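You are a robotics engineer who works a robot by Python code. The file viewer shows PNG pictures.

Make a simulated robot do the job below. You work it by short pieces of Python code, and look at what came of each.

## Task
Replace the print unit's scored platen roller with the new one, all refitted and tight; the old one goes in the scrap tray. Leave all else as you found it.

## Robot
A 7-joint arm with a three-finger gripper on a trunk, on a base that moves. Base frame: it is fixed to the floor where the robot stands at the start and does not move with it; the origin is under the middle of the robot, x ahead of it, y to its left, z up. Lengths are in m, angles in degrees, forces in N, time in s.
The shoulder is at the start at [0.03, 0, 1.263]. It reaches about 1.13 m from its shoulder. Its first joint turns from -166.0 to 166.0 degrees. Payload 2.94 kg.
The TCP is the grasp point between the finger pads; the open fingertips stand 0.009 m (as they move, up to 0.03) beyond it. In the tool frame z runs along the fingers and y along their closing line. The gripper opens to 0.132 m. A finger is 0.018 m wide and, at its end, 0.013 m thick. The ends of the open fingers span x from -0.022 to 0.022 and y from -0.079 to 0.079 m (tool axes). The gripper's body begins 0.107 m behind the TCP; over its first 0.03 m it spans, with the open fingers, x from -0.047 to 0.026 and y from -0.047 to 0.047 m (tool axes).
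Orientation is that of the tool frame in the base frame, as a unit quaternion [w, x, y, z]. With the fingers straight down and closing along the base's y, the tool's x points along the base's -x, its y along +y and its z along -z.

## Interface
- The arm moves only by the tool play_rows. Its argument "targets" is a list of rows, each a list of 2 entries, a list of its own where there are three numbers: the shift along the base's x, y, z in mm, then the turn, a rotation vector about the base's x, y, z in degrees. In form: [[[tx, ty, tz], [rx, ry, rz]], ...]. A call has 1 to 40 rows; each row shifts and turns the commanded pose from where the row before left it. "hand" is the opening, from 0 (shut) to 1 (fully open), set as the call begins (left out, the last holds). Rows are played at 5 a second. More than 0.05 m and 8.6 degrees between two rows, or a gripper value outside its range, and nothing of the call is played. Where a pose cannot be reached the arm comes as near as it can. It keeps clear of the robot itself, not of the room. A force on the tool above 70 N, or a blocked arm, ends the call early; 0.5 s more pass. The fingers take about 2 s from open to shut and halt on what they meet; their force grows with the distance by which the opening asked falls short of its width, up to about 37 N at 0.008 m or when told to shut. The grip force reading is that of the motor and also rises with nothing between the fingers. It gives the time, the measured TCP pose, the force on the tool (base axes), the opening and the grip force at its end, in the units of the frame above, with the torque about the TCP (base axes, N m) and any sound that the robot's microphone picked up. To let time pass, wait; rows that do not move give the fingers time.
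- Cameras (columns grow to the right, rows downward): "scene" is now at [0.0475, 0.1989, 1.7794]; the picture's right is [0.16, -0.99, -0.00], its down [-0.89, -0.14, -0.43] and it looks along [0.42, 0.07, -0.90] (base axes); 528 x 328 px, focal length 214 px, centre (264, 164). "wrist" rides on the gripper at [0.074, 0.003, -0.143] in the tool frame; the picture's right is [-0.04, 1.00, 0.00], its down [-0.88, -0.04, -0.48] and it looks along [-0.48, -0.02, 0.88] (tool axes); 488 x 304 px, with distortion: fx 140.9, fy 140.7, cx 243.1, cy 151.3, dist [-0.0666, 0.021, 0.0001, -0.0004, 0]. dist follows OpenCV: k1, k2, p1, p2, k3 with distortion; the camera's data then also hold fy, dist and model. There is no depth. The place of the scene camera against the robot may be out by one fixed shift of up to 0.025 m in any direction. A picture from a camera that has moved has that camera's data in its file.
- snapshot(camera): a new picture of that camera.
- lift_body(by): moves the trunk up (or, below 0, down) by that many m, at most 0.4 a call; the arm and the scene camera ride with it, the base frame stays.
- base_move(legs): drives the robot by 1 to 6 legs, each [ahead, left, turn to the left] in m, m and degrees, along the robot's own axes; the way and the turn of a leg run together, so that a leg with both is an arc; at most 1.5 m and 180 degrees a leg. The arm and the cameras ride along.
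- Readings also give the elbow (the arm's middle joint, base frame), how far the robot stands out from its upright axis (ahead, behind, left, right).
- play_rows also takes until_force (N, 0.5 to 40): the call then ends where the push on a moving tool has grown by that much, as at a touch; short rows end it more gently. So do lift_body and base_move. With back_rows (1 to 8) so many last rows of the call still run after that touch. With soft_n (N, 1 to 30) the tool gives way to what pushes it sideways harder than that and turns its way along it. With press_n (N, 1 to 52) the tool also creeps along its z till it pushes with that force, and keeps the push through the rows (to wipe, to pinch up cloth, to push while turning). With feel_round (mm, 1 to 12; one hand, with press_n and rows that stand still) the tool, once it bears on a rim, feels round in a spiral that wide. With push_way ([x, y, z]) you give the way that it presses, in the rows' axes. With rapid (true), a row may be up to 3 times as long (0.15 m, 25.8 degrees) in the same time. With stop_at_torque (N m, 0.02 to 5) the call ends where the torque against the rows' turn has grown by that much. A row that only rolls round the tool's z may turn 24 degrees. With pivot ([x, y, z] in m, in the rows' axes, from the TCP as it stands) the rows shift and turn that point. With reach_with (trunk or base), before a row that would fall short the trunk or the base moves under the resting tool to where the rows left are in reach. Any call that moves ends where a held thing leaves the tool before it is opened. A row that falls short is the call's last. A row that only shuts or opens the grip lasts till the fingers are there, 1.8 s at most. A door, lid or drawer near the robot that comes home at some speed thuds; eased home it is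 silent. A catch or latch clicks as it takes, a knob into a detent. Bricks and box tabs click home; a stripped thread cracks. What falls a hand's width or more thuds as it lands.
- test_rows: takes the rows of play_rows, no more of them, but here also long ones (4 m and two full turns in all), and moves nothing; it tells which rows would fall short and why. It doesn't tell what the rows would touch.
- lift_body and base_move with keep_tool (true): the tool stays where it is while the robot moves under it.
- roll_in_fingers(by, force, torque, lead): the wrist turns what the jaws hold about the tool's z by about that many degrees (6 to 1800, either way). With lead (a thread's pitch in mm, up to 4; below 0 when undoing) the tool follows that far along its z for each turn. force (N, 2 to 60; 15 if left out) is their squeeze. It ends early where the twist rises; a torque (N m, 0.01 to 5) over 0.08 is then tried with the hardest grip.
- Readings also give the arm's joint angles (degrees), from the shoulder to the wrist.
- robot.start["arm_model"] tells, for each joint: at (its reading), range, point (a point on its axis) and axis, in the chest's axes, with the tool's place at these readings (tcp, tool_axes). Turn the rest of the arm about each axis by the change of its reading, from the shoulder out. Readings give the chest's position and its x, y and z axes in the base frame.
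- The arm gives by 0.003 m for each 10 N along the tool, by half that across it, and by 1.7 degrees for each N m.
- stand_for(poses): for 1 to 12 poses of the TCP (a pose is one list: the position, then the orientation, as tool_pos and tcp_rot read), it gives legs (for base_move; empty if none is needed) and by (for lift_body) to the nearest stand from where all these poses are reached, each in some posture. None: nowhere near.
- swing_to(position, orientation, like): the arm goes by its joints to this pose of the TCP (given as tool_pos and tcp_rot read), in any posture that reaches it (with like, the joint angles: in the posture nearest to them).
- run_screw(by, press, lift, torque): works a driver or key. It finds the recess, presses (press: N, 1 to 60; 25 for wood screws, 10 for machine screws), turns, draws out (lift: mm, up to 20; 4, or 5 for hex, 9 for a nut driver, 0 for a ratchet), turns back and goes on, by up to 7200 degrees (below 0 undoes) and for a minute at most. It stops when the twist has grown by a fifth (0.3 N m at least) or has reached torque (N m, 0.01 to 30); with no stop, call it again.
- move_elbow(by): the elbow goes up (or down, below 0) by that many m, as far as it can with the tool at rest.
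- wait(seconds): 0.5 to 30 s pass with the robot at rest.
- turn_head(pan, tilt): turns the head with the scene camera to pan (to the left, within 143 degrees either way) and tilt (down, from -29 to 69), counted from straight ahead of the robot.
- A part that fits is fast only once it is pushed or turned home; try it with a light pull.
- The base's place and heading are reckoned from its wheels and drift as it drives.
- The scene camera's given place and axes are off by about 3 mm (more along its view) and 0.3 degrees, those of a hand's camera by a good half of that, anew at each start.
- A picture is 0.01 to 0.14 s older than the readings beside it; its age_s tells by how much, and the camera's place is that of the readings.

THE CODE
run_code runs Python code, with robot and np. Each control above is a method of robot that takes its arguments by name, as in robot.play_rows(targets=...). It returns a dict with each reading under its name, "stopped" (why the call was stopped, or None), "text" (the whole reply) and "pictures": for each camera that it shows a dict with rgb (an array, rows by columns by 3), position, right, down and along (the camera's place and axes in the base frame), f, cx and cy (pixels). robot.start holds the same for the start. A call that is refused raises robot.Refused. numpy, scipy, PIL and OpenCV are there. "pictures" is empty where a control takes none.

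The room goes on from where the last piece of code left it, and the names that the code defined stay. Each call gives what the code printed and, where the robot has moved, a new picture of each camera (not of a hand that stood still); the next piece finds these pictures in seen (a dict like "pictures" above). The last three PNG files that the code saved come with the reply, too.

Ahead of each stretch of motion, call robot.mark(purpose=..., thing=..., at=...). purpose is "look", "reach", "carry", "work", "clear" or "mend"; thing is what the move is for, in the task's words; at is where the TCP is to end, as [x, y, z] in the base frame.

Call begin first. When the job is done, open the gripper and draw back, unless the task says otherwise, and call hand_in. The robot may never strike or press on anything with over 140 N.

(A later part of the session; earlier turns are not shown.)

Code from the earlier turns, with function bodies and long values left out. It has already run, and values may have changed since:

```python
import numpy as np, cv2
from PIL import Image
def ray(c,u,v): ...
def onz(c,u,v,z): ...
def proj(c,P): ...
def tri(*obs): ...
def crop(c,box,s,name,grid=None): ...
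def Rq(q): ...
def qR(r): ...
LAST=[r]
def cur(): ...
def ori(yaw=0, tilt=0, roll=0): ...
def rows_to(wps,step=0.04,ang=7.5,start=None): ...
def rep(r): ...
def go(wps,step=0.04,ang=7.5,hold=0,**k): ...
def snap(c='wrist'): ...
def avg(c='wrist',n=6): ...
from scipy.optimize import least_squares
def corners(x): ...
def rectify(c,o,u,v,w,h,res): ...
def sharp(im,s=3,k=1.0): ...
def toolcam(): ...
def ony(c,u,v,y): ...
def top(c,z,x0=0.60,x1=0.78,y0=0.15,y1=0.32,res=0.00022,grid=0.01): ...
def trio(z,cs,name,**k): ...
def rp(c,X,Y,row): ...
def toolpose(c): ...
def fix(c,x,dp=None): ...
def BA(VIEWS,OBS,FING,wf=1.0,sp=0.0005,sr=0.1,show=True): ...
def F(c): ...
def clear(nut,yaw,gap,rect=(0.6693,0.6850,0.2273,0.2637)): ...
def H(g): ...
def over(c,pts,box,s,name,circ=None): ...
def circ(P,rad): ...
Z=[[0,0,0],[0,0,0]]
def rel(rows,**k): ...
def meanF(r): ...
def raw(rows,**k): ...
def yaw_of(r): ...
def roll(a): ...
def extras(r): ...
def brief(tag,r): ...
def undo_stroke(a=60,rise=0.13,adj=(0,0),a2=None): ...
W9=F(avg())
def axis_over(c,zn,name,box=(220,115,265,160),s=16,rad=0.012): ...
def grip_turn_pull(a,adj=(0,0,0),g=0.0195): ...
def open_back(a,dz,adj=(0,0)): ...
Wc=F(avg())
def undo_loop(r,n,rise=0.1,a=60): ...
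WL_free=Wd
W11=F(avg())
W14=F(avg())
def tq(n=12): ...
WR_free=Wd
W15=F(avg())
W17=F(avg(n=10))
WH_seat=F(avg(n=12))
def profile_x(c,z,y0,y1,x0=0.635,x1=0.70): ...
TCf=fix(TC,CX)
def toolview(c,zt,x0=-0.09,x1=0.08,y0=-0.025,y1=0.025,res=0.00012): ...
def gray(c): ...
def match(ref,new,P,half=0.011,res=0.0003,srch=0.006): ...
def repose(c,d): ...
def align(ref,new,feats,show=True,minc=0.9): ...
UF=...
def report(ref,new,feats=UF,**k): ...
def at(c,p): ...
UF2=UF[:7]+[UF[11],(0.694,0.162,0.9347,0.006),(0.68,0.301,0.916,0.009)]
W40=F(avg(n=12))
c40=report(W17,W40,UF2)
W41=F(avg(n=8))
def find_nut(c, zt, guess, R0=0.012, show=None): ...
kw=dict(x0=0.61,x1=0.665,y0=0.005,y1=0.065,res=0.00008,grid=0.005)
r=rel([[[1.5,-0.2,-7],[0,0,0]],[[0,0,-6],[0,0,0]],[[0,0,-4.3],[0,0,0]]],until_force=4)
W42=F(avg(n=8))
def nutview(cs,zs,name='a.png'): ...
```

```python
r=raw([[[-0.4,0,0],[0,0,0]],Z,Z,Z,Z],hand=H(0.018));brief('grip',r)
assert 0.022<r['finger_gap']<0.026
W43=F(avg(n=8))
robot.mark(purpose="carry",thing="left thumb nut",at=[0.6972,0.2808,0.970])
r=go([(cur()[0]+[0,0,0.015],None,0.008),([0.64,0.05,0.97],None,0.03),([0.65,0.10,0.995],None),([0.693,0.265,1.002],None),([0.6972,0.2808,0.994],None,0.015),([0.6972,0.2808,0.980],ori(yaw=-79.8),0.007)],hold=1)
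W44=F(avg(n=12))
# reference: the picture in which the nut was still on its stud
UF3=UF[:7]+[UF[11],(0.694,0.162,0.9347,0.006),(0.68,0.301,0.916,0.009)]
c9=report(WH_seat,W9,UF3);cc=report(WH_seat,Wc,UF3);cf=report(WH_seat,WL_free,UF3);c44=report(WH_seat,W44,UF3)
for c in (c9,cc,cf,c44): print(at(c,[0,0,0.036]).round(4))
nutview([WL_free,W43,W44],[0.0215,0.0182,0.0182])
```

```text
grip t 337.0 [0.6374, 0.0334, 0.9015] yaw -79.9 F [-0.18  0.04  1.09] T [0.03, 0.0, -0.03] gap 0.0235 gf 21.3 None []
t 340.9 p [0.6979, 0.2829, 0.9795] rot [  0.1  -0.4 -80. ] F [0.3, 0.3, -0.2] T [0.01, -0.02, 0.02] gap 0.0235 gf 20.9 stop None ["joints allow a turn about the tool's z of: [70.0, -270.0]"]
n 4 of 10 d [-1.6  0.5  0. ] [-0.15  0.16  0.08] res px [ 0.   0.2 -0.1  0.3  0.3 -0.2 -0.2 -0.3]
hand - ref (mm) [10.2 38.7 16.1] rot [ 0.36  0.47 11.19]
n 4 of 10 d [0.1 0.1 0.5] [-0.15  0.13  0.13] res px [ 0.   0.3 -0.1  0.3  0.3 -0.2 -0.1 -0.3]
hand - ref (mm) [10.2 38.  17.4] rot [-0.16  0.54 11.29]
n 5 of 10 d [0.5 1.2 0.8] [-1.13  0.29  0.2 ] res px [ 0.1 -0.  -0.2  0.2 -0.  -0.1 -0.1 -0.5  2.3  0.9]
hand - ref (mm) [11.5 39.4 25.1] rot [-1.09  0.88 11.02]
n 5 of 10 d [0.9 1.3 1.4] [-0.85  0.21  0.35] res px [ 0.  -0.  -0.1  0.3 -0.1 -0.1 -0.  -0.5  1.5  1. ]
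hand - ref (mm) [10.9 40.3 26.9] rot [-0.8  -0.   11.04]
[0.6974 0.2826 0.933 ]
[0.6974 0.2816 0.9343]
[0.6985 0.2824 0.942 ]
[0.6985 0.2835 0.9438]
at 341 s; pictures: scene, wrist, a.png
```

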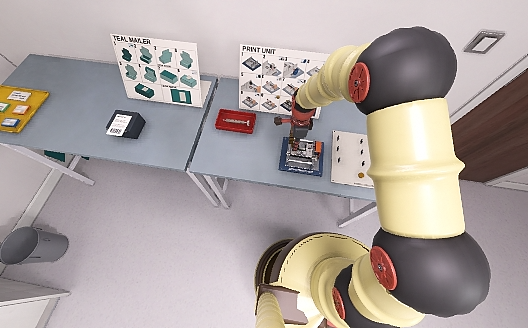

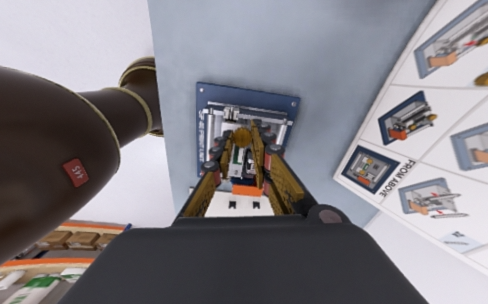

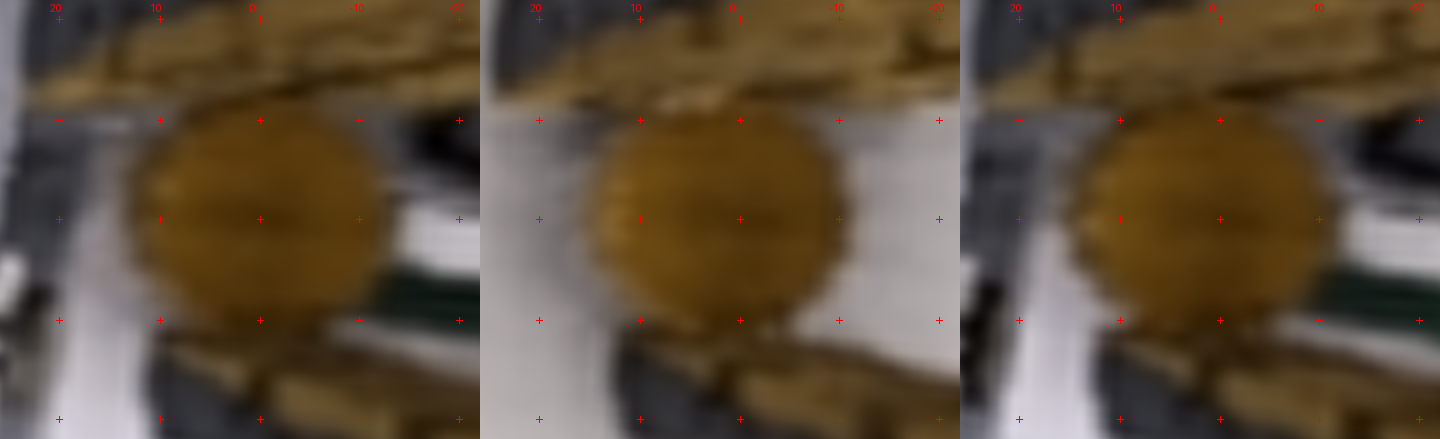

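```python
MF2=[(0.600,0.088,0.867,0.012),(0.622,0.148,0.871,0.014),(0.785,0.146,0.871,0.014),(0.762,0.068,0.875,0.014),(0.823,0.068,0.875,0.014),(0.865,0.085,0.867,0.012),(0.762,-0.042,0.875,0.014),(0.823,-0.042,0.875,0.014)]
c43=report(W11,W43,MF2)
ZN=0.0224-(W11['tp'][2]-c43['tp'][2]);print('nut top in tool',ZN)
def nut_edges(c,zt,show=False):
    # brass mask in the tool plane z=zt -> far edge (tool -x) and centre across
    t=dict(TCf);t['rgb']=c['rgb'];res=0.0001
    im=rectify(t,[-0.02,-0.015,zt],[1,0,0],[0,1,0],0.04,0.03,res).astype(float)
    b=im[...,0]-im[...,2]
    xs=[];ys=[]
    for j in range(90,211,6):
        p=b[j];hi=np.median(p[150:230]);lo=np.median(p[10:35]);th=(hi+lo)/2
        i=150
        while i>0 and p[i]>th: i-=1
        xs.append(-0.02+res*(i+(th-p[i])/(p[i+1]-p[i]+1e-9)));ys.append(-0.015+res*j)
    xs=np.array(xs);ys=np.array(ys)
    s=least_squares(lambda q:(np.hypot(xs-q[0],ys-q[1])-0.012)*1e3,[0,0.0003],loss='soft_l1',f_scale=0.3,x_scale=1e-3)
    return np.array([s.x[0],s.x[1],zt])
for n,w,z in (('W11',W11,0.0224),('WLfree',WL_free,0.0224),('W43',W43,ZN),('W44',W44,ZN),('W9',W9,W9['tp'][2]-0.9472),('Wc',Wc,Wc['tp'][2]-0.948)): print(n,(nut_edges(w,z)*1000).round(2))
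UL=[(0.621,0.327,0.871,0.014),(0.787,0.326,0.871,0.014),(0.643,0.299,0.916,0.008),(0.762,0.299,0.916,0.009),(0.637,0.31,0.873,0.007),(0.768,0.31,0.873,0.007),(0.68,0.304,0.916,0.007),(0.694,0.164,0.9347,0.006),(0.694,0.1855,0.9347,0.005),(0.758,0.285,0.912,0.008)]
cs={}
for n,w in (('W9',W9),('free',WL_free),('W44',W44)): cs[n]=report(Wc,w,UL)
def nut_world(c,ztop):
    zt=c['tp'][2]-ztop;return at(c,nut_edges(c,zt))
print('stud by Wc',nut_world(Wc,0.948).round(4),'by W9',nut_world(cs['W9'],0.9472).round(4),'by free',at(cs['free'],nut_edges(WL_free,0.0224)).round(4))
print('nut now',at(cs['W44'],nut_edges(W44,ZN)).round(4))
```

```text
n 8 of 8 d [ 1.6 -0.5 -0.6] [ 0.1  -0.04  0.02] res px [ 0.1  0.1 -0.  -0.1  0.   0.  -0.1 -0.  -0.1 -0.   0.1  0.1  0.1  0.1
 -0.1 -0.1]
hand - ref (mm) [ 0.  -1.8 -3.6] rot [ 0.22 -0.07 -0.  ]
nut top in tool 0.01884503191476752
W11 [-0.91 -0.06 22.4 ]
WLfree [-1.55 -0.2  22.4 ]
W43 [ 1.09  0.03 18.85]
W44 [ 0.37 -0.53 18.85]
W9 [-2.16 -0.55 21.75]
Wc [-0.86 -0.24 21.81]
n 10 of 10 d [-1.8  0.4 -0.6] [-0.03  0.05 -0.02] res px [ 0.1 -0.1  0.1  0.   0.  -0.  -0.  -0.1 -0.  -0.  -0.2 -0.   0.   0.1
  0.2  0.1 -0.1 -0.   0.  -0. ]
hand - ref (mm) [-0.   0.7 -1.4] rot [ 0.49  0.   -0.08]
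n 10 of 10 d [-0.2 -0.7 -1.2] [ 0.02  0.   -0.05] res px [ 0.  -0.   0.1  0.  -0.1  0.   0.1 -0.1  0.1  0.  -0.7  0.1 -0.   0.1
  0.  -0.4 -0.1  0.1  0.1 -0.1]
hand - ref (mm) [ 0.7 -0.3  6.1] rot [ 0.04  0.1  -0.39]
n 10 of 10 d [ 0.3 -0.1 -0.2] [ 0.07 -0.08  0.07] res px [-0.1 -0.   0.   0.   0.1 -0.1 -0.  -0.1  0.   0.   0.3  0.1 -0.3  0.3
 -0.2 -0.7  0.4  1.4 -0.1 -0. ]
hand - ref (mm) [0.3 1.  8.4] rot [ 0.18 -0.76 -0.4 ]
stud by Wc [0.6974 0.2808 0.948 ] by W9 [0.6973 0.2806 0.9472] by free [0.6982 0.2798 0.9535]
nut now [0.6974 0.2829 0.9594]
at 341 s; pictures: none, as the robot has not moved
```

```python
STUD_L=np.array([0.6974,0.2807]);NIH=np.array([0.0007,0.0,ZN])
def nut_off(ref,feats,stud,nih,n=8):
    w=F(avg(n=n));c=align(ref,w,feats,show=False);b=at(c,nih+[0,0,0.0157])
    print('nut foot - stud (mm)',((b[:2]-stud)*1000).round(1),'foot z above plate',round((b[2]-0.9313)*1000,1),'tilt',(c['tR']*ori(yaw=yaw_of(LAST[-1])).inv()).as_rotvec(degrees=True).round(1));return w,c,b
r=rel([[[0,-2.2,-1.5],[0,0.2,0]],[[0,0,-1.5],[0,0,0]]],until_force=3)
W45,c,b=nut_off(Wc,UL,STUD_L,NIH)
```

```text
t 341.6 p [0.6971, 0.2798, 0.9772] rot [  0.1  -0.4 -80. ] F [-0.6, 0.5, 0.0] T [0.03, -0.02, -0.03] gap 0.0235 gf 21.2 stop None ["joints allow a turn about the tool's z of: [70.0, -270.0]"]
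nut foot - stud (mm) [ 0.6 -0. ] foot z above plate 10.2 tilt [-0.1 -0.4  0. ]
at 342 s; pictures: scene, wrist
```

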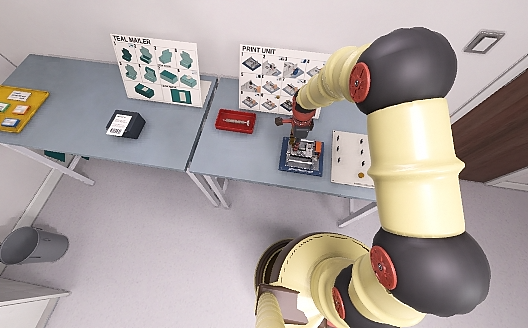

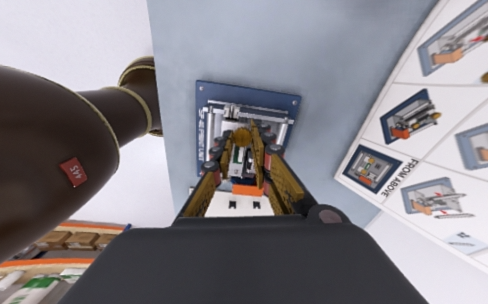

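```python
r=rel([[[-0.5,0,-1],[0,0,0]]]+[[[0,0,-1],[0,0,0]]]*10,until_force=3.5)
W46,c,b=nut_off(Wc,UL,STUD_L,NIH)
```

```text
t 343.6 p [0.697, 0.279, 0.9698] rot [  0.1  -0.4 -80. ] F [2.2, 1.3, -0.3] T [-0.01, 0.04, -0.01] gap 0.0235 gf 21.2 stop stopped in row 7: the force on the tool changed by as much as was asked; the commanded pose now lies on the row's line, as far along as the tool got ["joints allow a turn about the tool's z of: [70.0, -270.0]", "stopped in row 7: the force on the tool changed by as much as was asked; the commanded pose now lies on the row's line, as far along as the tool got"]
nut foot - stud (mm) [ 0.3 -0. ] foot z above plate 3.7 tilt [-0.1 -0.5 -0. ]
at 344 s; pictures: scene, wrist
```

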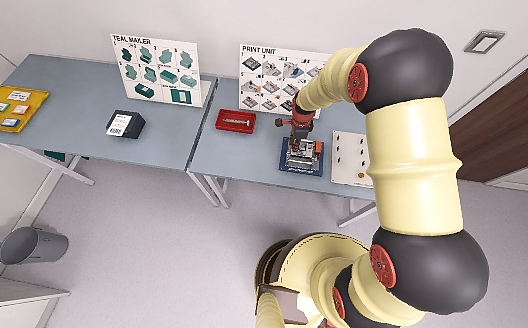

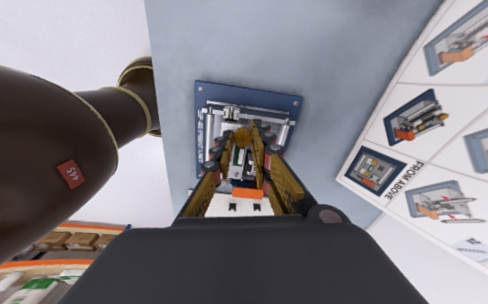

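```python
robot.mark(purpose="work",thing="left thumb nut (screw on)",at=[0.697,0.281,0.969])
r=raw([[[0.4,0.3,-1.8],[0,0,0]],Z,Z]);brief('press',r)
r=raw([[[0,0,0],[0,0,-10]]]*6+[Z,Z],stop_at_torque=0.2);brief('turn',r)
r=raw([[[0,0,1.8],[0,0,0]],[[0,0,1.8],[0,0,0]],Z,Z,Z]);brief('pull',r)
```

```text
press t 344.2 [0.697, 0.279, 0.9698] yaw -80.0 F [1.86 1.33 2.15] T [-0.01, 0.07, -0.03] gap 0.0235 gf 20.5 None []
turn t 345.9 [0.6965, 0.2795, 0.9697] yaw -140.1 F [0.02 1.4  2.87] T [-0.01, -0.08, 0.05] gap 0.0235 gf 21.5 None []
pull t 347.0 [0.6965, 0.2795, 0.9697] yaw -139.9 F [-0.08  1.14 -5.85] T [-0.01, -0.08, -0.01] gap 0.0235 gf 21.3 None []
at 347 s; pictures: scene, wrist
```

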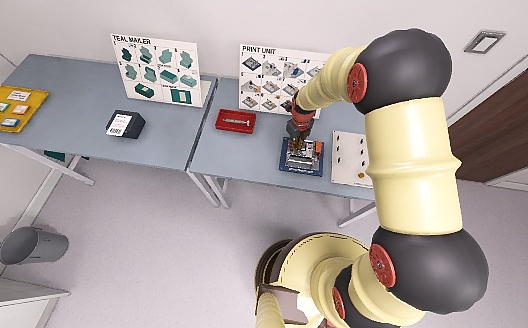

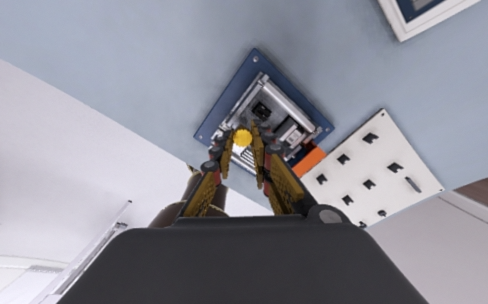

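```python
def on_strokes(r,n,dz0,yaw0,tstop=0.14,g=0.0195):
    f=meanF(r);dz=dz0;k=0
    for i in range(n):
        a=yaw0-yaw_of(LAST[-1]);a=60 if abs(a-60)<1.5 else a
        open_back(a,dz,adj=tuple(np.clip(f[:2]*0.12,-0.6,0.6)));dz=0.0
        r=raw([Z]+roll(-60),hand=H(g),stop_at_torque=tstop);brief('on',r);k+=1
        f=meanF(r)
        if r['stopped'] or np.linalg.norm(f)>12 or r['finger_gap']<0.022 or r['ft_torque'][2]>0.1: break
    return r,k
r,k=on_strokes(r,11,-2.3,-80);nLon=1+k;print(nLon)
W47=F(avg());axis_over(W47,0.949,'a.png',box=(205,95,285,185),s=10);None
```

```text
on t 351.4 [0.6965, 0.2794, 0.9699] yaw -140.2 F [ 0.3  0.1 -0.5] T [0.04, -0.02, 0.03] gap 0.0237 gf 14.1 None []
on t 355.3 [0.6953, 0.2793, 0.9706] yaw -140.1 F [-1.8  1.2  2.3] T [0.09, 0.06, 0.06] gap 0.0237 gf 14.0 None []
on t 358.9 [0.6958, 0.2791, 0.9693] yaw -140.1 F [-0.8  1.2  1.3] T [0.03, 0.09, 0.05] gap 0.0233 gf 13.8 None []
on t 363.0 [0.6974, 0.2795, 0.9687] yaw -139.9 F [ 2.1  0.6 -2.5] T [0.01, -0.07, 0.03] gap 0.0236 gf 13.7 None []
on t 367.4 [0.6973, 0.2795, 0.9692] yaw -140.6 F [ 0.7  3.7 -0.3] T [0.03, -0.03, 0.03] gap 0.0232 gf 13.9 None []
on t 372.3 [0.6972, 0.2796, 0.9696] yaw -140.0 F [-1.1  1.7  0.8] T [0.03, 0.01, 0.01] gap 0.0232 gf 14.5 None []
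on t 376.3 [0.697, 0.2794, 0.9696] yaw -140.2 F [ 0.5 -2.2  0.4] T [-0.05, -0.03, 0.01] gap 0.0229 gf 13.7 None []
on t 379.8 [0.6968, 0.2791, 0.9693] yaw -140.0 F [-1.2  1.   0.7] T [-0.02, 0.05, -0.02] gap 0.0236 gf 14.2 None []
on t 383.5 [0.6976, 0.2814, 0.9695] yaw -140.1 F [-0.1  0.1 -0.3] T [0.03, -0.04, 0.0] gap 0.0231 gf 14.2 None []
on t 387.2 [0.6976, 0.2812, 0.9684] yaw -140.4 F [3.3 1.9 0.5] T [0.02, -0.03, 0.02] gap 0.0232 gf 13.5 None []
on t 391.1 [0.6972, 0.2811, 0.9689] yaw -140.3 F [ 0.8 -0.7 -0.6] T [0.05, 0.0, 0.0] gap 0.023 gf 14.1 None []
12
at 391 s; pictures: scene, wrist, a.png
```

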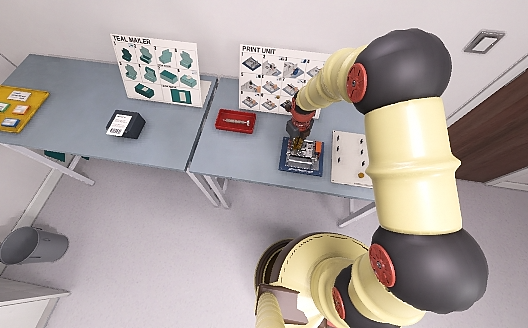

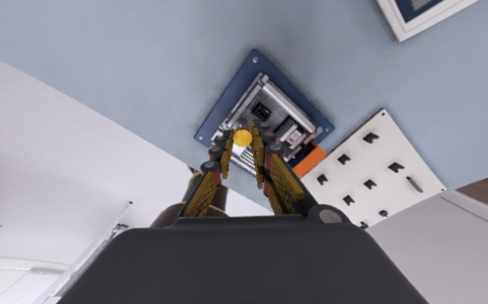

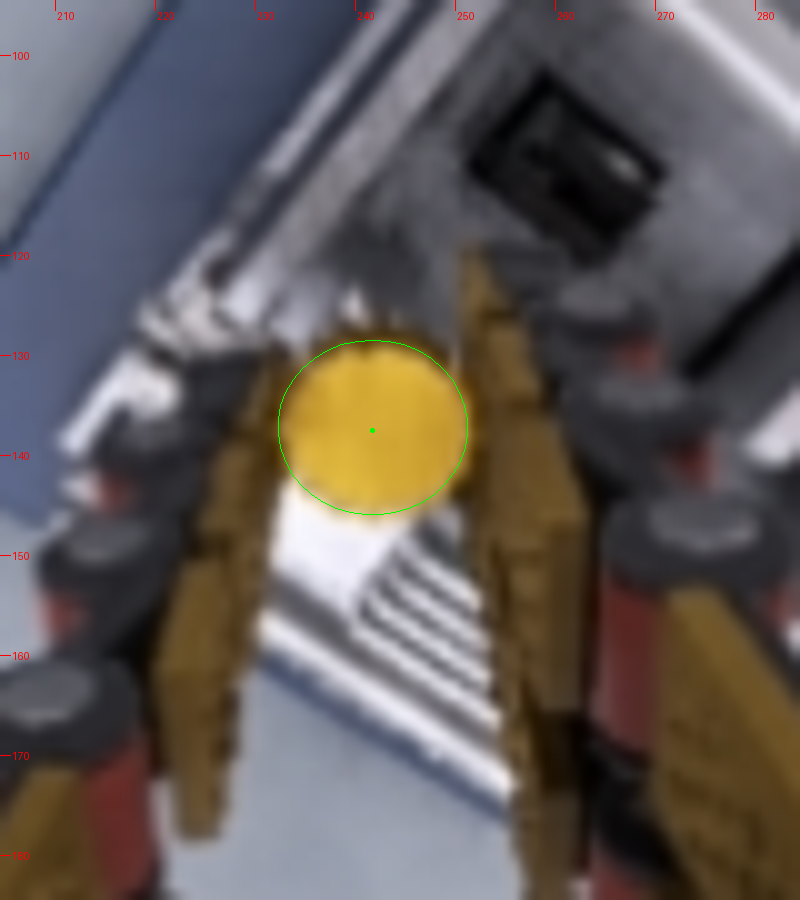

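```python
r,k=on_strokes(r,10,0,-80);nLon+=k;print(nLon)
```

```text
on t 394.9 [0.6971, 0.2807, 0.9689] yaw -139.9 F [-1.   0.4  1.7] T [0.0, -0.03, 0.05] gap 0.0233 gf 13.9 None []
on t 398.4 [0.6965, 0.2807, 0.9703] yaw -140.0 F [-2.9  1.4  1.4] T [0.03, -0.03, 0.0] gap 0.0232 gf 13.9 None []
on t 402.3 [0.6969, 0.281, 0.9704] yaw -140.0 F [-1.7  1.   2.9] T [0.04, -0.03, 0.02] gap 0.0229 gf 13.6 None []
on t 406.4 [0.6973, 0.2815, 0.9695] yaw -140.0 F [1.5 1.2 1. ] T [0.02, 0.02, 0.0] gap 0.0232 gf 14.4 None []
on t 410.2 [0.6974, 0.2807, 0.9685] yaw -140.1 F [1.5 0.5 0. ] T [0.01, -0.01, 0.01] gap 0.0232 gf 13.6 None []
on t 414.2 [0.6976, 0.2809, 0.9685] yaw -140.0 F [-1.4 -0.1  0.7] T [-0.01, 0.05, 0.02] gap 0.0232 gf 13.9 None []
on t 417.9 [0.6981, 0.2809, 0.9697] yaw -140.0 F [2.  1.3 0. ] T [0.03, -0.03, 0.03] gap 0.0229 gf 14.1 None []
on t 421.9 [0.6979, 0.2806, 0.9684] yaw -140.0 F [ 2.5 -0.8 -0.2] T [0.07, -0.01, 0.0] gap 0.0234 gf 14.6 None []
on t 425.5 [0.6974, 0.2802, 0.9681] yaw -140.1 F [-0.7  0.9 -0.6] T [0.0, 0.02, 0.03] gap 0.0232 gf 13.4 None []
on t 429.3 [0.6986, 0.2807, 0.9702] yaw -140.4 F [ 0.2 -2.7 -0.5] T [0.0, 0.02, 0.01] gap 0.0238 gf 13.3 None []
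22
at 429 s; pictures: scene, wrist
```

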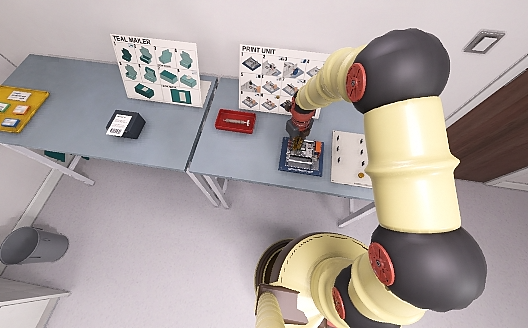

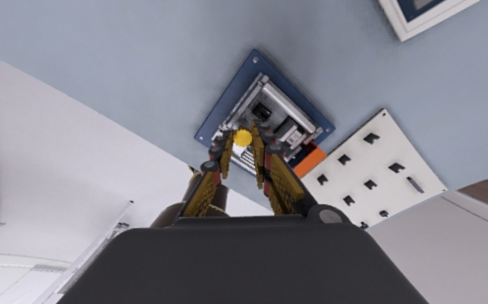

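```python
def snug(r,yaw0,tstop=0.15,n=6):
    for i in range(n):
        f=meanF(r);a=yaw0-yaw_of(LAST[-1]);a=60 if abs(a-60)<1.5 else a
        open_back(a,-0.1,adj=tuple(np.clip(f[:2]*0.12,-0.6,0.6)))
        r=raw([Z]+[[[0,0,0],[0,0,-5]]]*12,hand=H(0.0155),stop_at_torque=tstop);brief('snug',r)
        if r['stopped'] or r['ft_torque'][2]>0.07: break
    return r,i+1
r,k=snug(r,-80);nLon+=k;print(nLon)
```

```text
snug t 435.2 [0.6984, 0.2812, 0.9697] yaw -140.2 F [-0.8  0.7  0.5] T [0.05, 0.09, 0.03] gap 0.0233 gf 25.0 None []
snug t 440.7 [0.6975, 0.2809, 0.9691] yaw -140.0 F [-0.6 -3.9  0.4] T [0.02, -0.04, 0.06] gap 0.0229 gf 31.0 None []
snug t 444.8 [0.6976, 0.2804, 0.9697] yaw -91.9 F [-1.3 -0.2 -0.1] T [0.05, -0.08, -0.09] gap 0.0231 gf 30.9 stopped in row 4: the torque grew by the amount asked; the commanded pose is now the measured one ['stopped in row 4: the torque grew by the amount asked; the commanded pose is now the measured one']
25
at 445 s; pictures: scene, wrist
```

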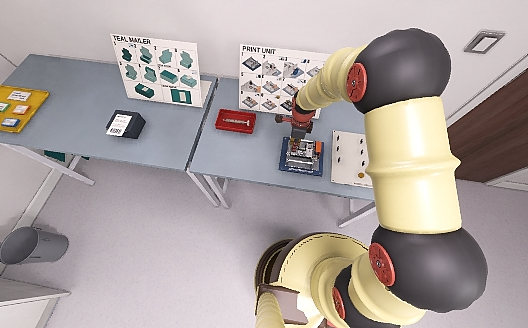

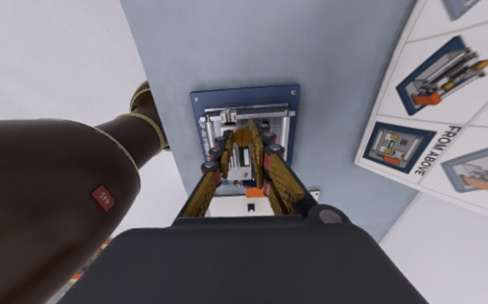

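```python
def tighten(target=0.21,step=2.0,maxa=36):
    a=0;prev=0
    while a<maxa:
        r=raw([[[0,0,0],[0,0,-step]]]);a+=step;brief('tight',r)
        t=r['ft_torque'][2]
        if r['stopped'] or extras(r) or (t+prev)/2>=target or t>target+0.06: break
        prev=t
    return r
r=tighten(maxa=16)
```

```text
tight t 445.2 [0.6976, 0.2804, 0.9697] yaw -93.1 F [-1.1  0.7  1.8] T [-0.01, 0.0, 0.19] gap 0.0231 gf 31.2 None []
tight t 445.7 [0.6976, 0.2804, 0.9697] yaw -95.4 F [0.3 1.6 3.2] T [0.04, -0.02, 0.22] gap 0.0231 gf 31.1 None []
tight t 446.1 [0.6976, 0.2804, 0.9697] yaw -97.1 F [0.9 0.4 1.8] T [0.03, 0.02, 0.2] gap 0.0231 gf 30.7 None []
at 446 s; pictures: scene, wrist
```

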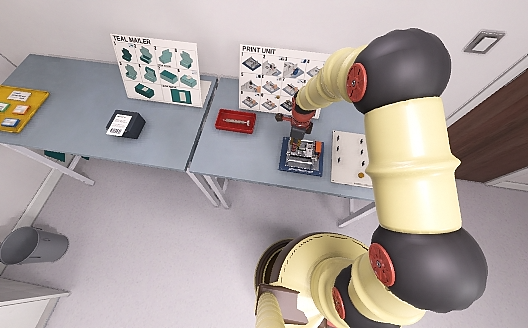

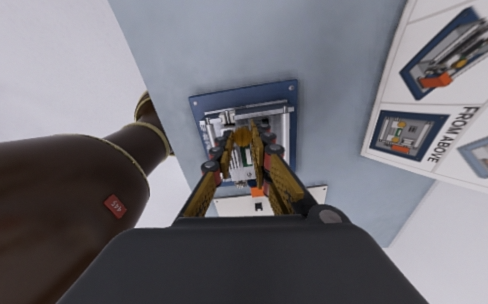

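```python
r=raw([[[0,0,0],[0,0,-2]],[[0,0,0],[0,0,-2]]],stop_at_torque=0.15);brief('tight',r)
```

```text
tight t 446.8 [0.6976, 0.2804, 0.9697] yaw -101.2 F [ 2.1 -0.5  2.7] T [0.05, -0.03, 0.27] gap 0.0231 gf 30.5 None []
at 447 s; pictures: scene, wrist
```

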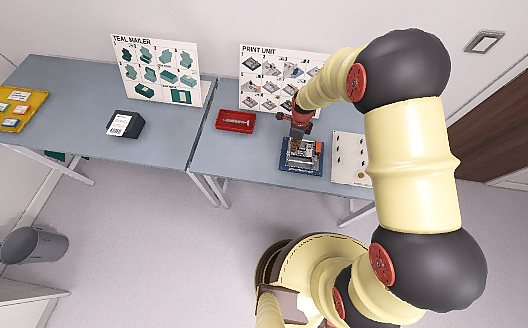

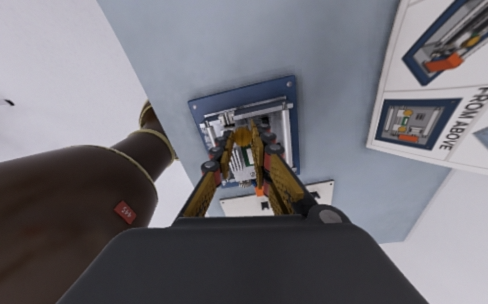

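```python
robot.mark(purpose="clear",thing="left thumb nut",at=[0.697,0.28,0.995])
r=rel([Z,[[0,0,8],[0,0,0]],[[0,0,17],[0,0,0]]],hand=H(0.034))
W48=F(avg(n=6))
robot.mark(purpose="reach",thing="right thumb nut",at=[0.638,-0.035,0.902])
r=go([([0.68,0.18,1.0],ori(yaw=-80)),([0.645,0.0,0.975],ori(yaw=-45)),([0.6385,-0.0345,0.945],ori(yaw=-40),0.025),([0.6385,-0.0345,0.92],None,0.013)],hold=1)
W49=F(avg(n=8))
MF3=[(0.600,0.088,0.867,0.012),(0.622,0.148,0.871,0.014),(0.762,0.068,0.875,0.014),(0.823,0.068,0.875,0.014),(0.865,0.085,0.867,0.012),(0.597,-0.217,0.867,0.012),(0.598,0.005,0.867,0.012),(0.598,-0.06,0.867,0.012),(0.63,0.16,0.873,0.01)]
c49=report(W15,W49,MF3)
ztopR=W15['tp'][2]-0.0222
e=nut_edges(c49,c49['tp'][2]-ztopR);print(e*1000, at(c49,e),at(W15,nut_edges(W15,0.0222)))
nutview([W15,W49],[0.0222,c49['tp'][2]-ztopR])
```

```text
t 448.5 p [0.6952, 0.2808, 0.9934] rot [-3.000e-01 -1.000e-01 -1.018e+02] F [-0.3, 0.8, -0.7] T [0.02, 0.0, 0.03] gap 0.0341 gf 0.1 stop None ["joints allow a turn about the tool's z of: [50.0, -290.0]"]
t 452.3 p [0.6409, -0.0347, 0.9225] rot [ -0.2   0.  -39.6] F [-0.3, -0.1, -0.6] T [0.01, 0.01, 0.0] gap 0.0341 gf 0.1 stop None ["joints allow a turn about the tool's z of: [150.0, -190.0]"]
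n 7 of 9 d [-0.3  0.1 -2.9] [-0.14 -0.06 -0.18] res px [-0.  -0.  -0.2 -0.2  0.   0.1  0.   0.  -0.   0.   0.1 -0.   0.   0. ]
hand - ref (mm) [ 2.3 -0.7 15.8] rot [-0.41 -0.16  0.41]
[ 1.99159862 -0.69803375 38.04871329] [ 0.63879028 -0.03357598  0.88239199] [ 0.63919468 -0.0332444   0.88239297]
at 452 s; pictures: scene, wrist, a.png
```

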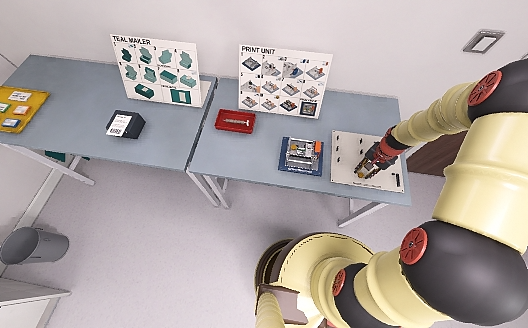

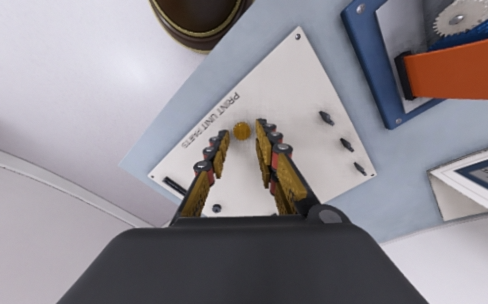

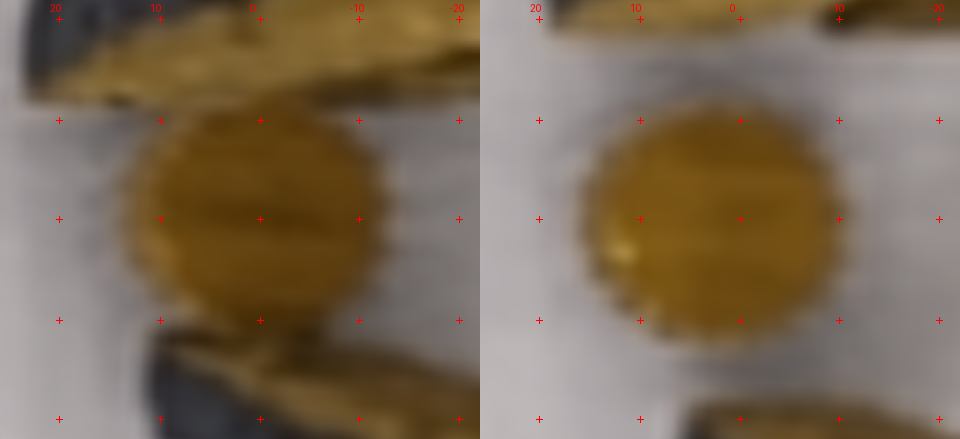

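```python
d=(at(c49,e)-c49['tp'])*1000;print(d)
r=rel([[[d[0],d[1],-7],[0,0,-0.3]],[[0,0,-7],[0,0,0]],[[0,0,-4.5],[0,0,0]]],until_force=4)
W50=F(avg(n=6));c=report(W15,W50,MF3);e=nut_edges(c,c['tp'][2]-ztopR);print(e*1000)
d=c['tR'].apply([e[0],e[1],0])*1000*0.7
assert np.abs(d).max()<3
r=raw([[[d[0],d[1],0],[0,0,0]],Z,Z,Z,Z],hand=H(0.018));brief('grip',r)
assert 0.022<r['finger_gap']<0.026
W51=F(avg(n=8));c=report(W15,W51,MF3);ZNR=c['tp'][2]-ztopR;eR=nut_edges(W51,ZNR);print(eR*1000)
robot.mark(purpose="carry",thing="right thumb nut",at=[0.6968,0.2085,0.970])
r=go([(cur()[0]+[0,0,0.015],None,0.008),([0.64,-0.02,0.97],None,0.03),([0.65,0.04,0.995],None),([0.693,0.195,1.0],None),([0.6968,0.2085,0.992],None,0.015),([0.6968,0.2085,0.978],ori(yaw=-40),0.007)],hold=1)
W52=F(avg(n=12))
Image.fromarray(np.hstack([top(w,0.9313,x0=0.60,x1=0.80,y0=0.13,y1=0.34,res=0.00028) for w in (WR_free,W52)])).save('a.png')
print(nut_edges(W52,ZNR)*1000,nut_edges(WR_free,0.0222)*1000)
```

```text
[ -1.96522462   0.72381898 -38.04960286]
t 453.4 p [0.6383, -0.0336, 0.9032] rot [ -0.1   0.2 -40.1] F [0.2, -0.4, -0.2] T [-0.01, 0.03, -0.02] gap 0.0341 gf 0.1 stop None ["joints allow a turn about the tool's z of: [150.0, -190.0]"]
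n 9 of 9 d [ 1.2 -1.5 -0.7] [ 0.24  0.13 -0.  ] res px [ 0.   0.6  0.  -0.6 -0.1  0.1 -0.1  0.2 -0.1  0.1 -0.   0.   0.4  0.1
  0.3 -0.1 -0.7 -0.5]
hand - ref (mm) [-0.   0.3 -1.3] rot [-0.08  0.18 -0.01]
[-0.74798214  0.07687834 20.87605348]
grip t 455.2 [0.6382, -0.0329, 0.9028] yaw -40.1 F [ 0.13  0.12 -0.05] T [-0.03, -0.06, -0.01] gap 0.0237 gf 21.6 None []
n 9 of 9 d [ 0.9  0.  -0.2] [0.26 0.24 0.04] res px [ 0.1  0.6  0.  -1.2 -0.1  0.1 -0.3  0.  -0.1  0.1 -0.   0.   0.5  0.2
  0.4 -0.  -0.8 -1.5]
hand - ref (mm) [ 0.7  0.4 -1.7] rot [-0.04  0.31  0.01]
[-0.72701742  0.76638739 20.4661199 ]
t 459.5 p [0.6973, 0.2077, 0.9771] rot [  0.2  -0.2 -40.1] F [-0.3, -0.8, 0.0] T [0.03, 0.0, -0.01] gap 0.0237 gf 21.4 stop None ["joints allow a turn about the tool's z of: [120.0, -220.0]"]
[-0.77945687  1.64350285 20.4661199 ] [-1.18549823  0.40486313 22.2       ]
at 459 s; pictures: scene, wrist, a.png
```

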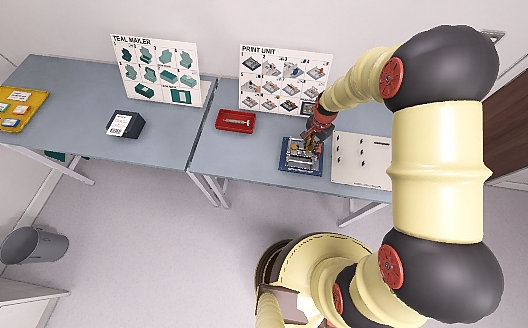

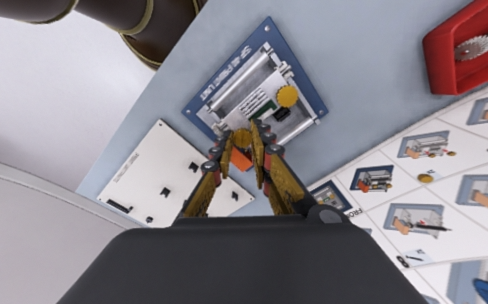

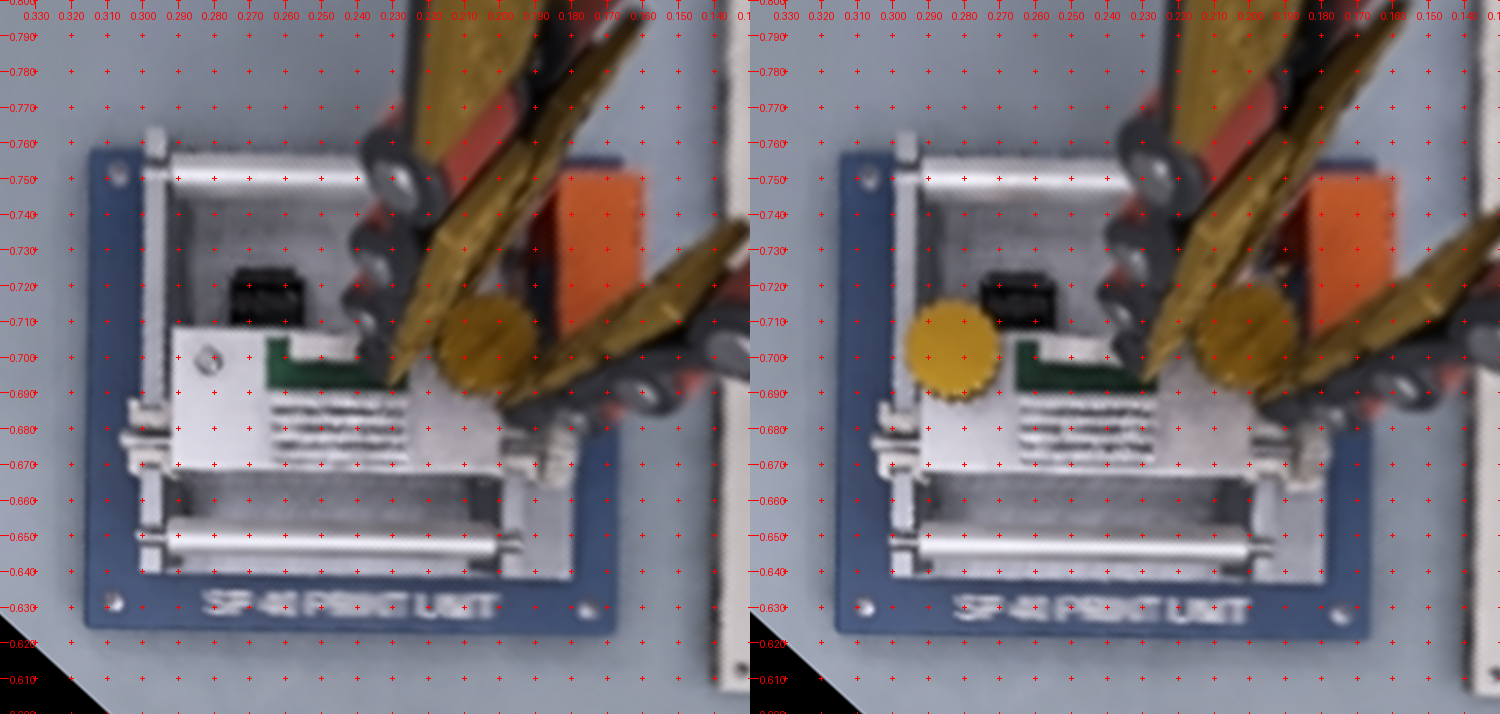

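```python
URF=[(0.621,0.327,0.871,0.014),(0.787,0.326,0.871,0.014),(0.620,0.146,0.871,0.014),(0.643,0.299,0.916,0.009),(0.762,0.299,0.916,0.009),(0.643,0.19,0.916,0.009),(0.68,0.303,0.916,0.007),(0.75,0.162,0.9347,0.007),(0.635,0.16,0.873,0.008),(0.622,0.25,0.871,0.01)]
eF=nut_edges(WR_free,0.0222);eF[1]=0.0002
print('nut when it came off',at(WR_free,eF+[0,0,0.0157]).round(4))
cW14=report(WR_free,W14,URF);print('nut at first',nut_world(cW14,0.947).round(4))
c48=report(WR_free,W52,URF)
print('left nut in this frame',onz(c48,287.3,95.6,0.947).round(4))
crop(W52,(270,80,305,112),20,'a.png',5)
NIHR=np.array([-0.00075,0.0003,ZNR])
print('nut now',at(c48,NIHR+[0,0,0.0157]).round(4))
```

```text
nut when it came off [0.698  0.2093 0.937 ]
n 3 of 10 d [-0.6  0.9 -1.6] [ 0.11 -0.   -0.05] res px [-0.1 -0.1 -0.   0.   0.4  0.1]
hand - ref (mm) [ 0.2 -0.4 -6.6] rot [ -0.46  -0.21 -59.93]
nut at first [0.6978 0.2095 0.947 ]
n 10 of 10 d [ 1.   0.1 -0.4] [ 0.21 -0.02 -0.05] res px [-0.  -0.   0.1 -0.   0.   0.   0.2  0.   0.   0.   0.1 -0.  -0.3  0.
 -0.1 -0.1 -0.1 -0.  -0.1  0.1]
hand - ref (mm) [ 1.  -0.7  2.8] rot [-0.16 -0.76 -0.12]
left nut in this frame [0.6983 0.2821 0.947 ]
nut now [0.6992 0.2088 0.9415]
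at 459 s; pictures: a.png
```

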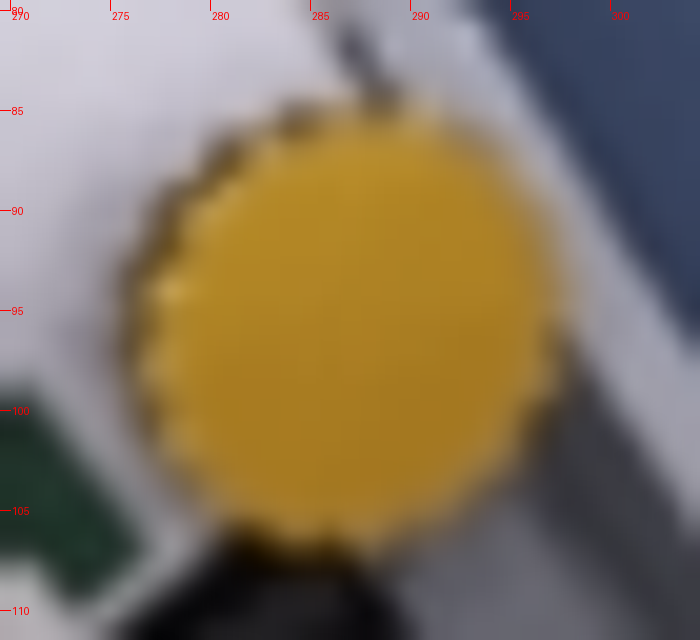

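```python
STUD_R=np.array([0.6978,0.2095])
r=rel([[[-1.4,0.7,-1.0],[0,0.2,0]],[[0,0,-1.0],[0,0,0]]],until_force=3)
W53,c,b=nut_off(WR_free,URF,STUD_R,NIHR)
d=(STUD_R-b[:2])*1000
if np.abs(d).max()<1.3:
    r=rel([[[d[0]*0.8,d[1]*0.8,-0.7],[0,0,0]]]+[[[0,0,-1],[0,0,0]]]*8,until_force=3.5)
    W54,c,b=nut_off(WR_free,URF,STUD_R,NIHR)
```

```text
t 460.2 p [0.6963, 0.2074, 0.9756] rot [  0.2  -0.2 -40.1] F [-0.1, 0.3, -0.2] T [0.0, 0.01, 0.02] gap 0.0237 gf 21.1 stop None ["joints allow a turn about the tool's z of: [120.0, -220.0]"]
nut foot - stud (mm) [-0.4 -1.3] foot z above plate 9.0 tilt [ 0.1 -0.3 -0.2]
t 462.0 p [0.6955, 0.2079, 0.9707] rot [  0.1   0.  -40.1] F [-0.6, 0.7, -1.4] T [0.04, 0.05, 0.01] gap 0.0237 gf 20.7 stop stopped in row 6: the force on the tool changed by as much as was asked; the commanded pose now lies on the row's line, as far along as the tool got ["joints allow a turn about the tool's z of: [120.0, -220.0]", "stopped in row 6: the force on the tool changed by as much as was asked; the commanded pose now lies on the row's line, as far along as the tool got"]
nut foot - stud (mm) [-0.1  0.2] foot z above plate 4.6 tilt [ 0.1 -0.2 -0.2]
at 462 s; pictures: scene, wrist
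```

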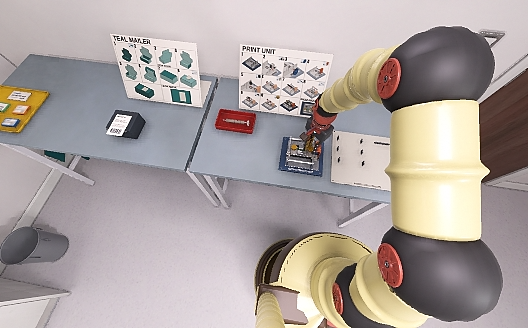

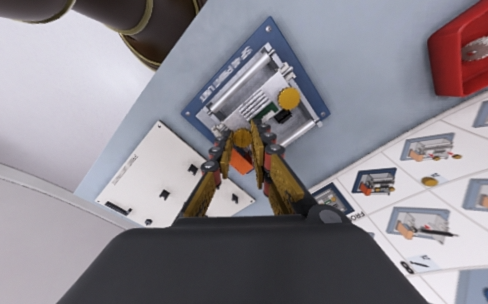

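```python
robot.mark(purpose="work",thing="right thumb nut (screw on)",at=[0.697,0.208,0.969])
r=raw([[[0,0,-2.2],[0,0,0]],Z,Z]);brief('press',r)
r=raw([[[0,0,0],[0,0,-10]]]*6+[Z,Z],stop_at_torque=0.2);brief('turn',r)
r=raw([[[0,0,1.8],[0,0,0]],[[0,0,1.8],[0,0,0]],Z,Z,Z]);brief('pull',r)
```

```text
press t 462.6 [0.6955, 0.2079, 0.9707] yaw -40.1 F [-2.33  0.91  5.21] T [-0.01, 0.12, 0.03] gap 0.0237 gf 21.0 None []
turn t 464.5 [0.696, 0.2083, 0.9705] yaw -100.1 F [-2.36  1.    4.4 ] T [0.02, 0.0, 0.0] gap 0.0237 gf 21.2 None []
pull t 465.5 [0.696, 0.2083, 0.9705] yaw -100.1 F [-0.44  1.62 -5.62] T [0.03, -0.06, 0.02] gap 0.0237 gf 21.3 None []
at 466 s; pictures: scene, wrist
```

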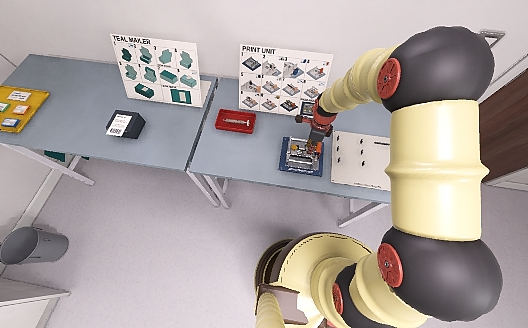

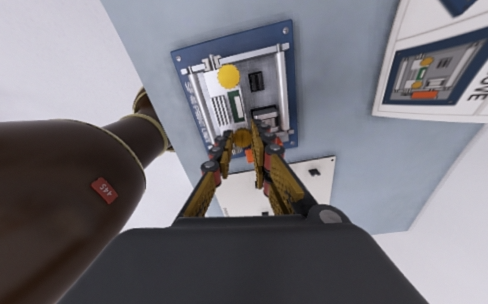

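```python
r,k=on_strokes(r,21,-2.9,-40);nRon=1+k;print(nRon)
```

```text
on t 470.8 [0.697, 0.208, 0.9696] yaw -100.3 F [1.7 0.6 0. ] T [0.03, 0.0, 0.03] gap 0.0236 gf 13.9 None []
on t 474.4 [0.6957, 0.209, 0.97] yaw -100.0 F [-0.9  1.2 -0.1] T [0.04, 0.08, 0.0] gap 0.0236 gf 13.9 None []
on t 478.0 [0.6968, 0.2086, 0.9695] yaw -100.0 F [0.9 3.8 0.1] T [0.11, 0.01, 0.02] gap 0.0237 gf 13.8 None []
on t 482.4 [0.6971, 0.2089, 0.9699] yaw -100.2 F [-1.   1.3  0.3] T [0.0, -0.05, 0.0] gap 0.0241 gf 14.6 None []
on t 486.2 [0.6969, 0.209, 0.9693] yaw -100.0 F [ 1.5  1.2 -0.6] T [0.06, -0.06, 0.01] gap 0.0233 gf 14.7 None []
on t 489.8 [0.6961, 0.2085, 0.9692] yaw -100.0 F [-0.2 -2.8 -0.6] T [-0.01, 0.05, 0.0] gap 0.0236 gf 12.9 None []
on t 493.6 [0.6971, 0.2083, 0.9697] yaw -100.0 F [ 0.  -3.9 -0.6] T [-0.05, -0.04, 0.02] gap 0.0232 gf 14.3 None []
on t 497.6 [0.6967, 0.2096, 0.9691] yaw -100.1 F [ 2.   1.6 -0.6] T [0.01, -0.02, -0.02] gap 0.0234 gf 13.7 None []
on t 501.3 [0.6967, 0.2097, 0.9691] yaw -100.3 F [-0.8  1.2 -0.2] T [-0.02, 0.12, 0.04] gap 0.0234 gf 13.5 None []
on t 504.9 [0.6962, 0.209, 0.9696] yaw -100.1 F [-1.   0.1 -0.2] T [0.03, -0.02, 0.02] gap 0.0238 gf 13.4 None []
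on t 508.5 [0.6961, 0.2095, 0.97] yaw -99.9 F [-1.5 -2.5 -0.1] T [-0.13, -0.03, 0.02] gap 0.0233 gf 12.4 None []
on t 512.2 [0.6971, 0.2093, 0.9702] yaw -100.1 F [-0.6  0.4 -0.4] T [0.06, 0.03, 0.0] gap 0.0234 gf 13.6 None []
on t 515.8 [0.696, 0.2084, 0.97] yaw -100.1 F [ 0.   0.7 -0.1] T [0.05, -0.06, 0.03] gap 0.0235 gf 12.6 None []
on t 519.4 [0.6964, 0.2094, 0.969] yaw -100.0 F [ 2.2 -2.8  0.9] T [-0.04, -0.04, 0.02] gap 0.0236 gf 13.8 None []
on t 523.2 [0.6968, 0.209, 0.9695] yaw -99.8 F [1.7 0.7 0.6] T [0.05, -0.03, 0.02] gap 0.0237 gf 13.8 None []
on t 526.8 [0.6961, 0.2083, 0.9693] yaw -100.0 F [-0.1  1.3 -0.7] T [0.01, -0.01, 0.07] gap 0.0237 gf 13.6 None []
on t 530.3 [0.6967, 0.207, 0.9704] yaw -100.1 F [-0.8  1.5 -0.1] T [-0.01, 0.0, 0.03] gap 0.023 gf 14.4 None []
on t 533.9 [0.6967, 0.21, 0.9703] yaw -100.3 F [1.2 0.7 0.5] T [0.02, 0.06, 0.02] gap 0.024 gf 14.2 None []
on t 537.3 [0.6968, 0.2083, 0.9694] yaw -100.0 F [-0.3 -0.8  0.3] T [0.0, -0.02, 0.01] gap 0.0238 gf 14.0 None []
on t 541.0 [0.6962, 0.21, 0.9697] yaw -99.8 F [-0.7  1.6  0.4] T [0.02, 0.01, 0.04] gap 0.024 gf 14.0 None []
on t 545.2 [0.6972, 0.2099, 0.9697] yaw -100.0 F [ 0.1 -2.8 -0.5] T [-0.06, 0.01, 0.02] gap 0.0236 gf 13.1 None []
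22
at 545 s; pictures: scene, wrist
```

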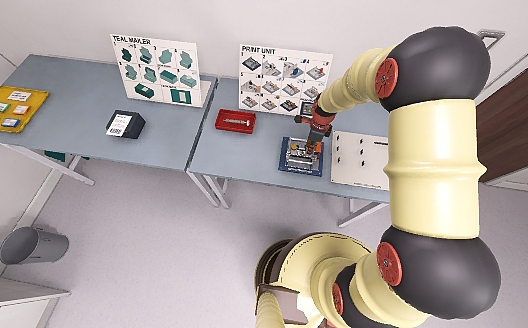

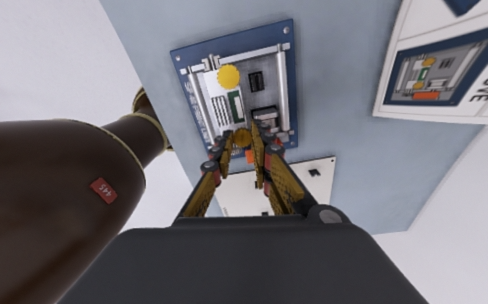

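```python
r,k=snug(r,-40);nRon+=k;print(nRon)
```

```text
snug t 550.7 [0.6962, 0.2098, 0.969] yaw -100.0 F [-1.1  1.7 -0.5] T [0.03, 0.24, 0.02] gap 0.0238 gf 35.7 None []
snug t 556.3 [0.696, 0.2076, 0.9686] yaw -99.8 F [ 0.1 -3.6 -0.5] T [-0.16, -0.04, 0.03] gap 0.0233 gf 31.1 None []
snug t 560.1 [0.6952, 0.2095, 0.9694] yaw -49.4 F [-1.7  1.1  0.7] T [0.08, -0.05, -0.1] gap 0.0235 gf 35.8 stopped in row 4: the torque grew by the amount asked; the commanded pose is now the measured one ['stopped in row 4: the torque grew by the amount asked; the commanded pose is now the measured one']
25
at 560 s; pictures: scene, wrist
```

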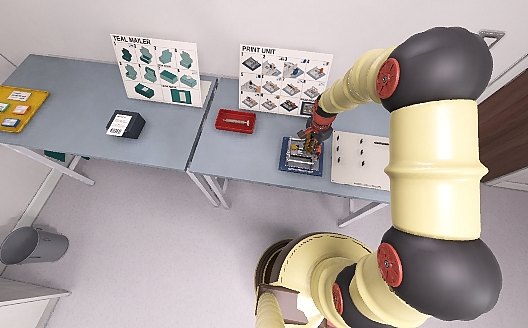

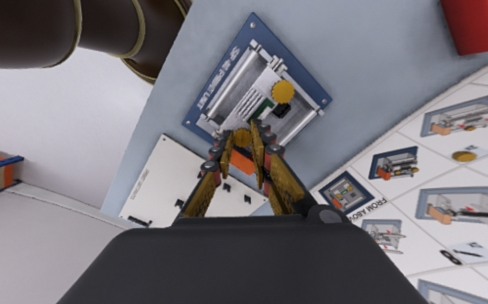

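```python
r=raw([[[0,0,0],[0,0,-3]]]*2);brief('tight',r)
if r['ft_torque'][2]<0.26: r=tighten(target=0.245,step=2.5,maxa=12)
```

```text
tight t 560.8 [0.6953, 0.2096, 0.9694] yaw -54.4 F [-1.2  0.8  0.3] T [0.06, 0.01, 0.14] gap 0.0235 gf 35.3 None []
tight t 561.3 [0.6953, 0.2096, 0.9694] yaw -57.0 F [0.8 2.  0.6] T [0.0, 0.02, 0.32] gap 0.0235 gf 35.4 None []
at 561 s; pictures: scene, wrist
```

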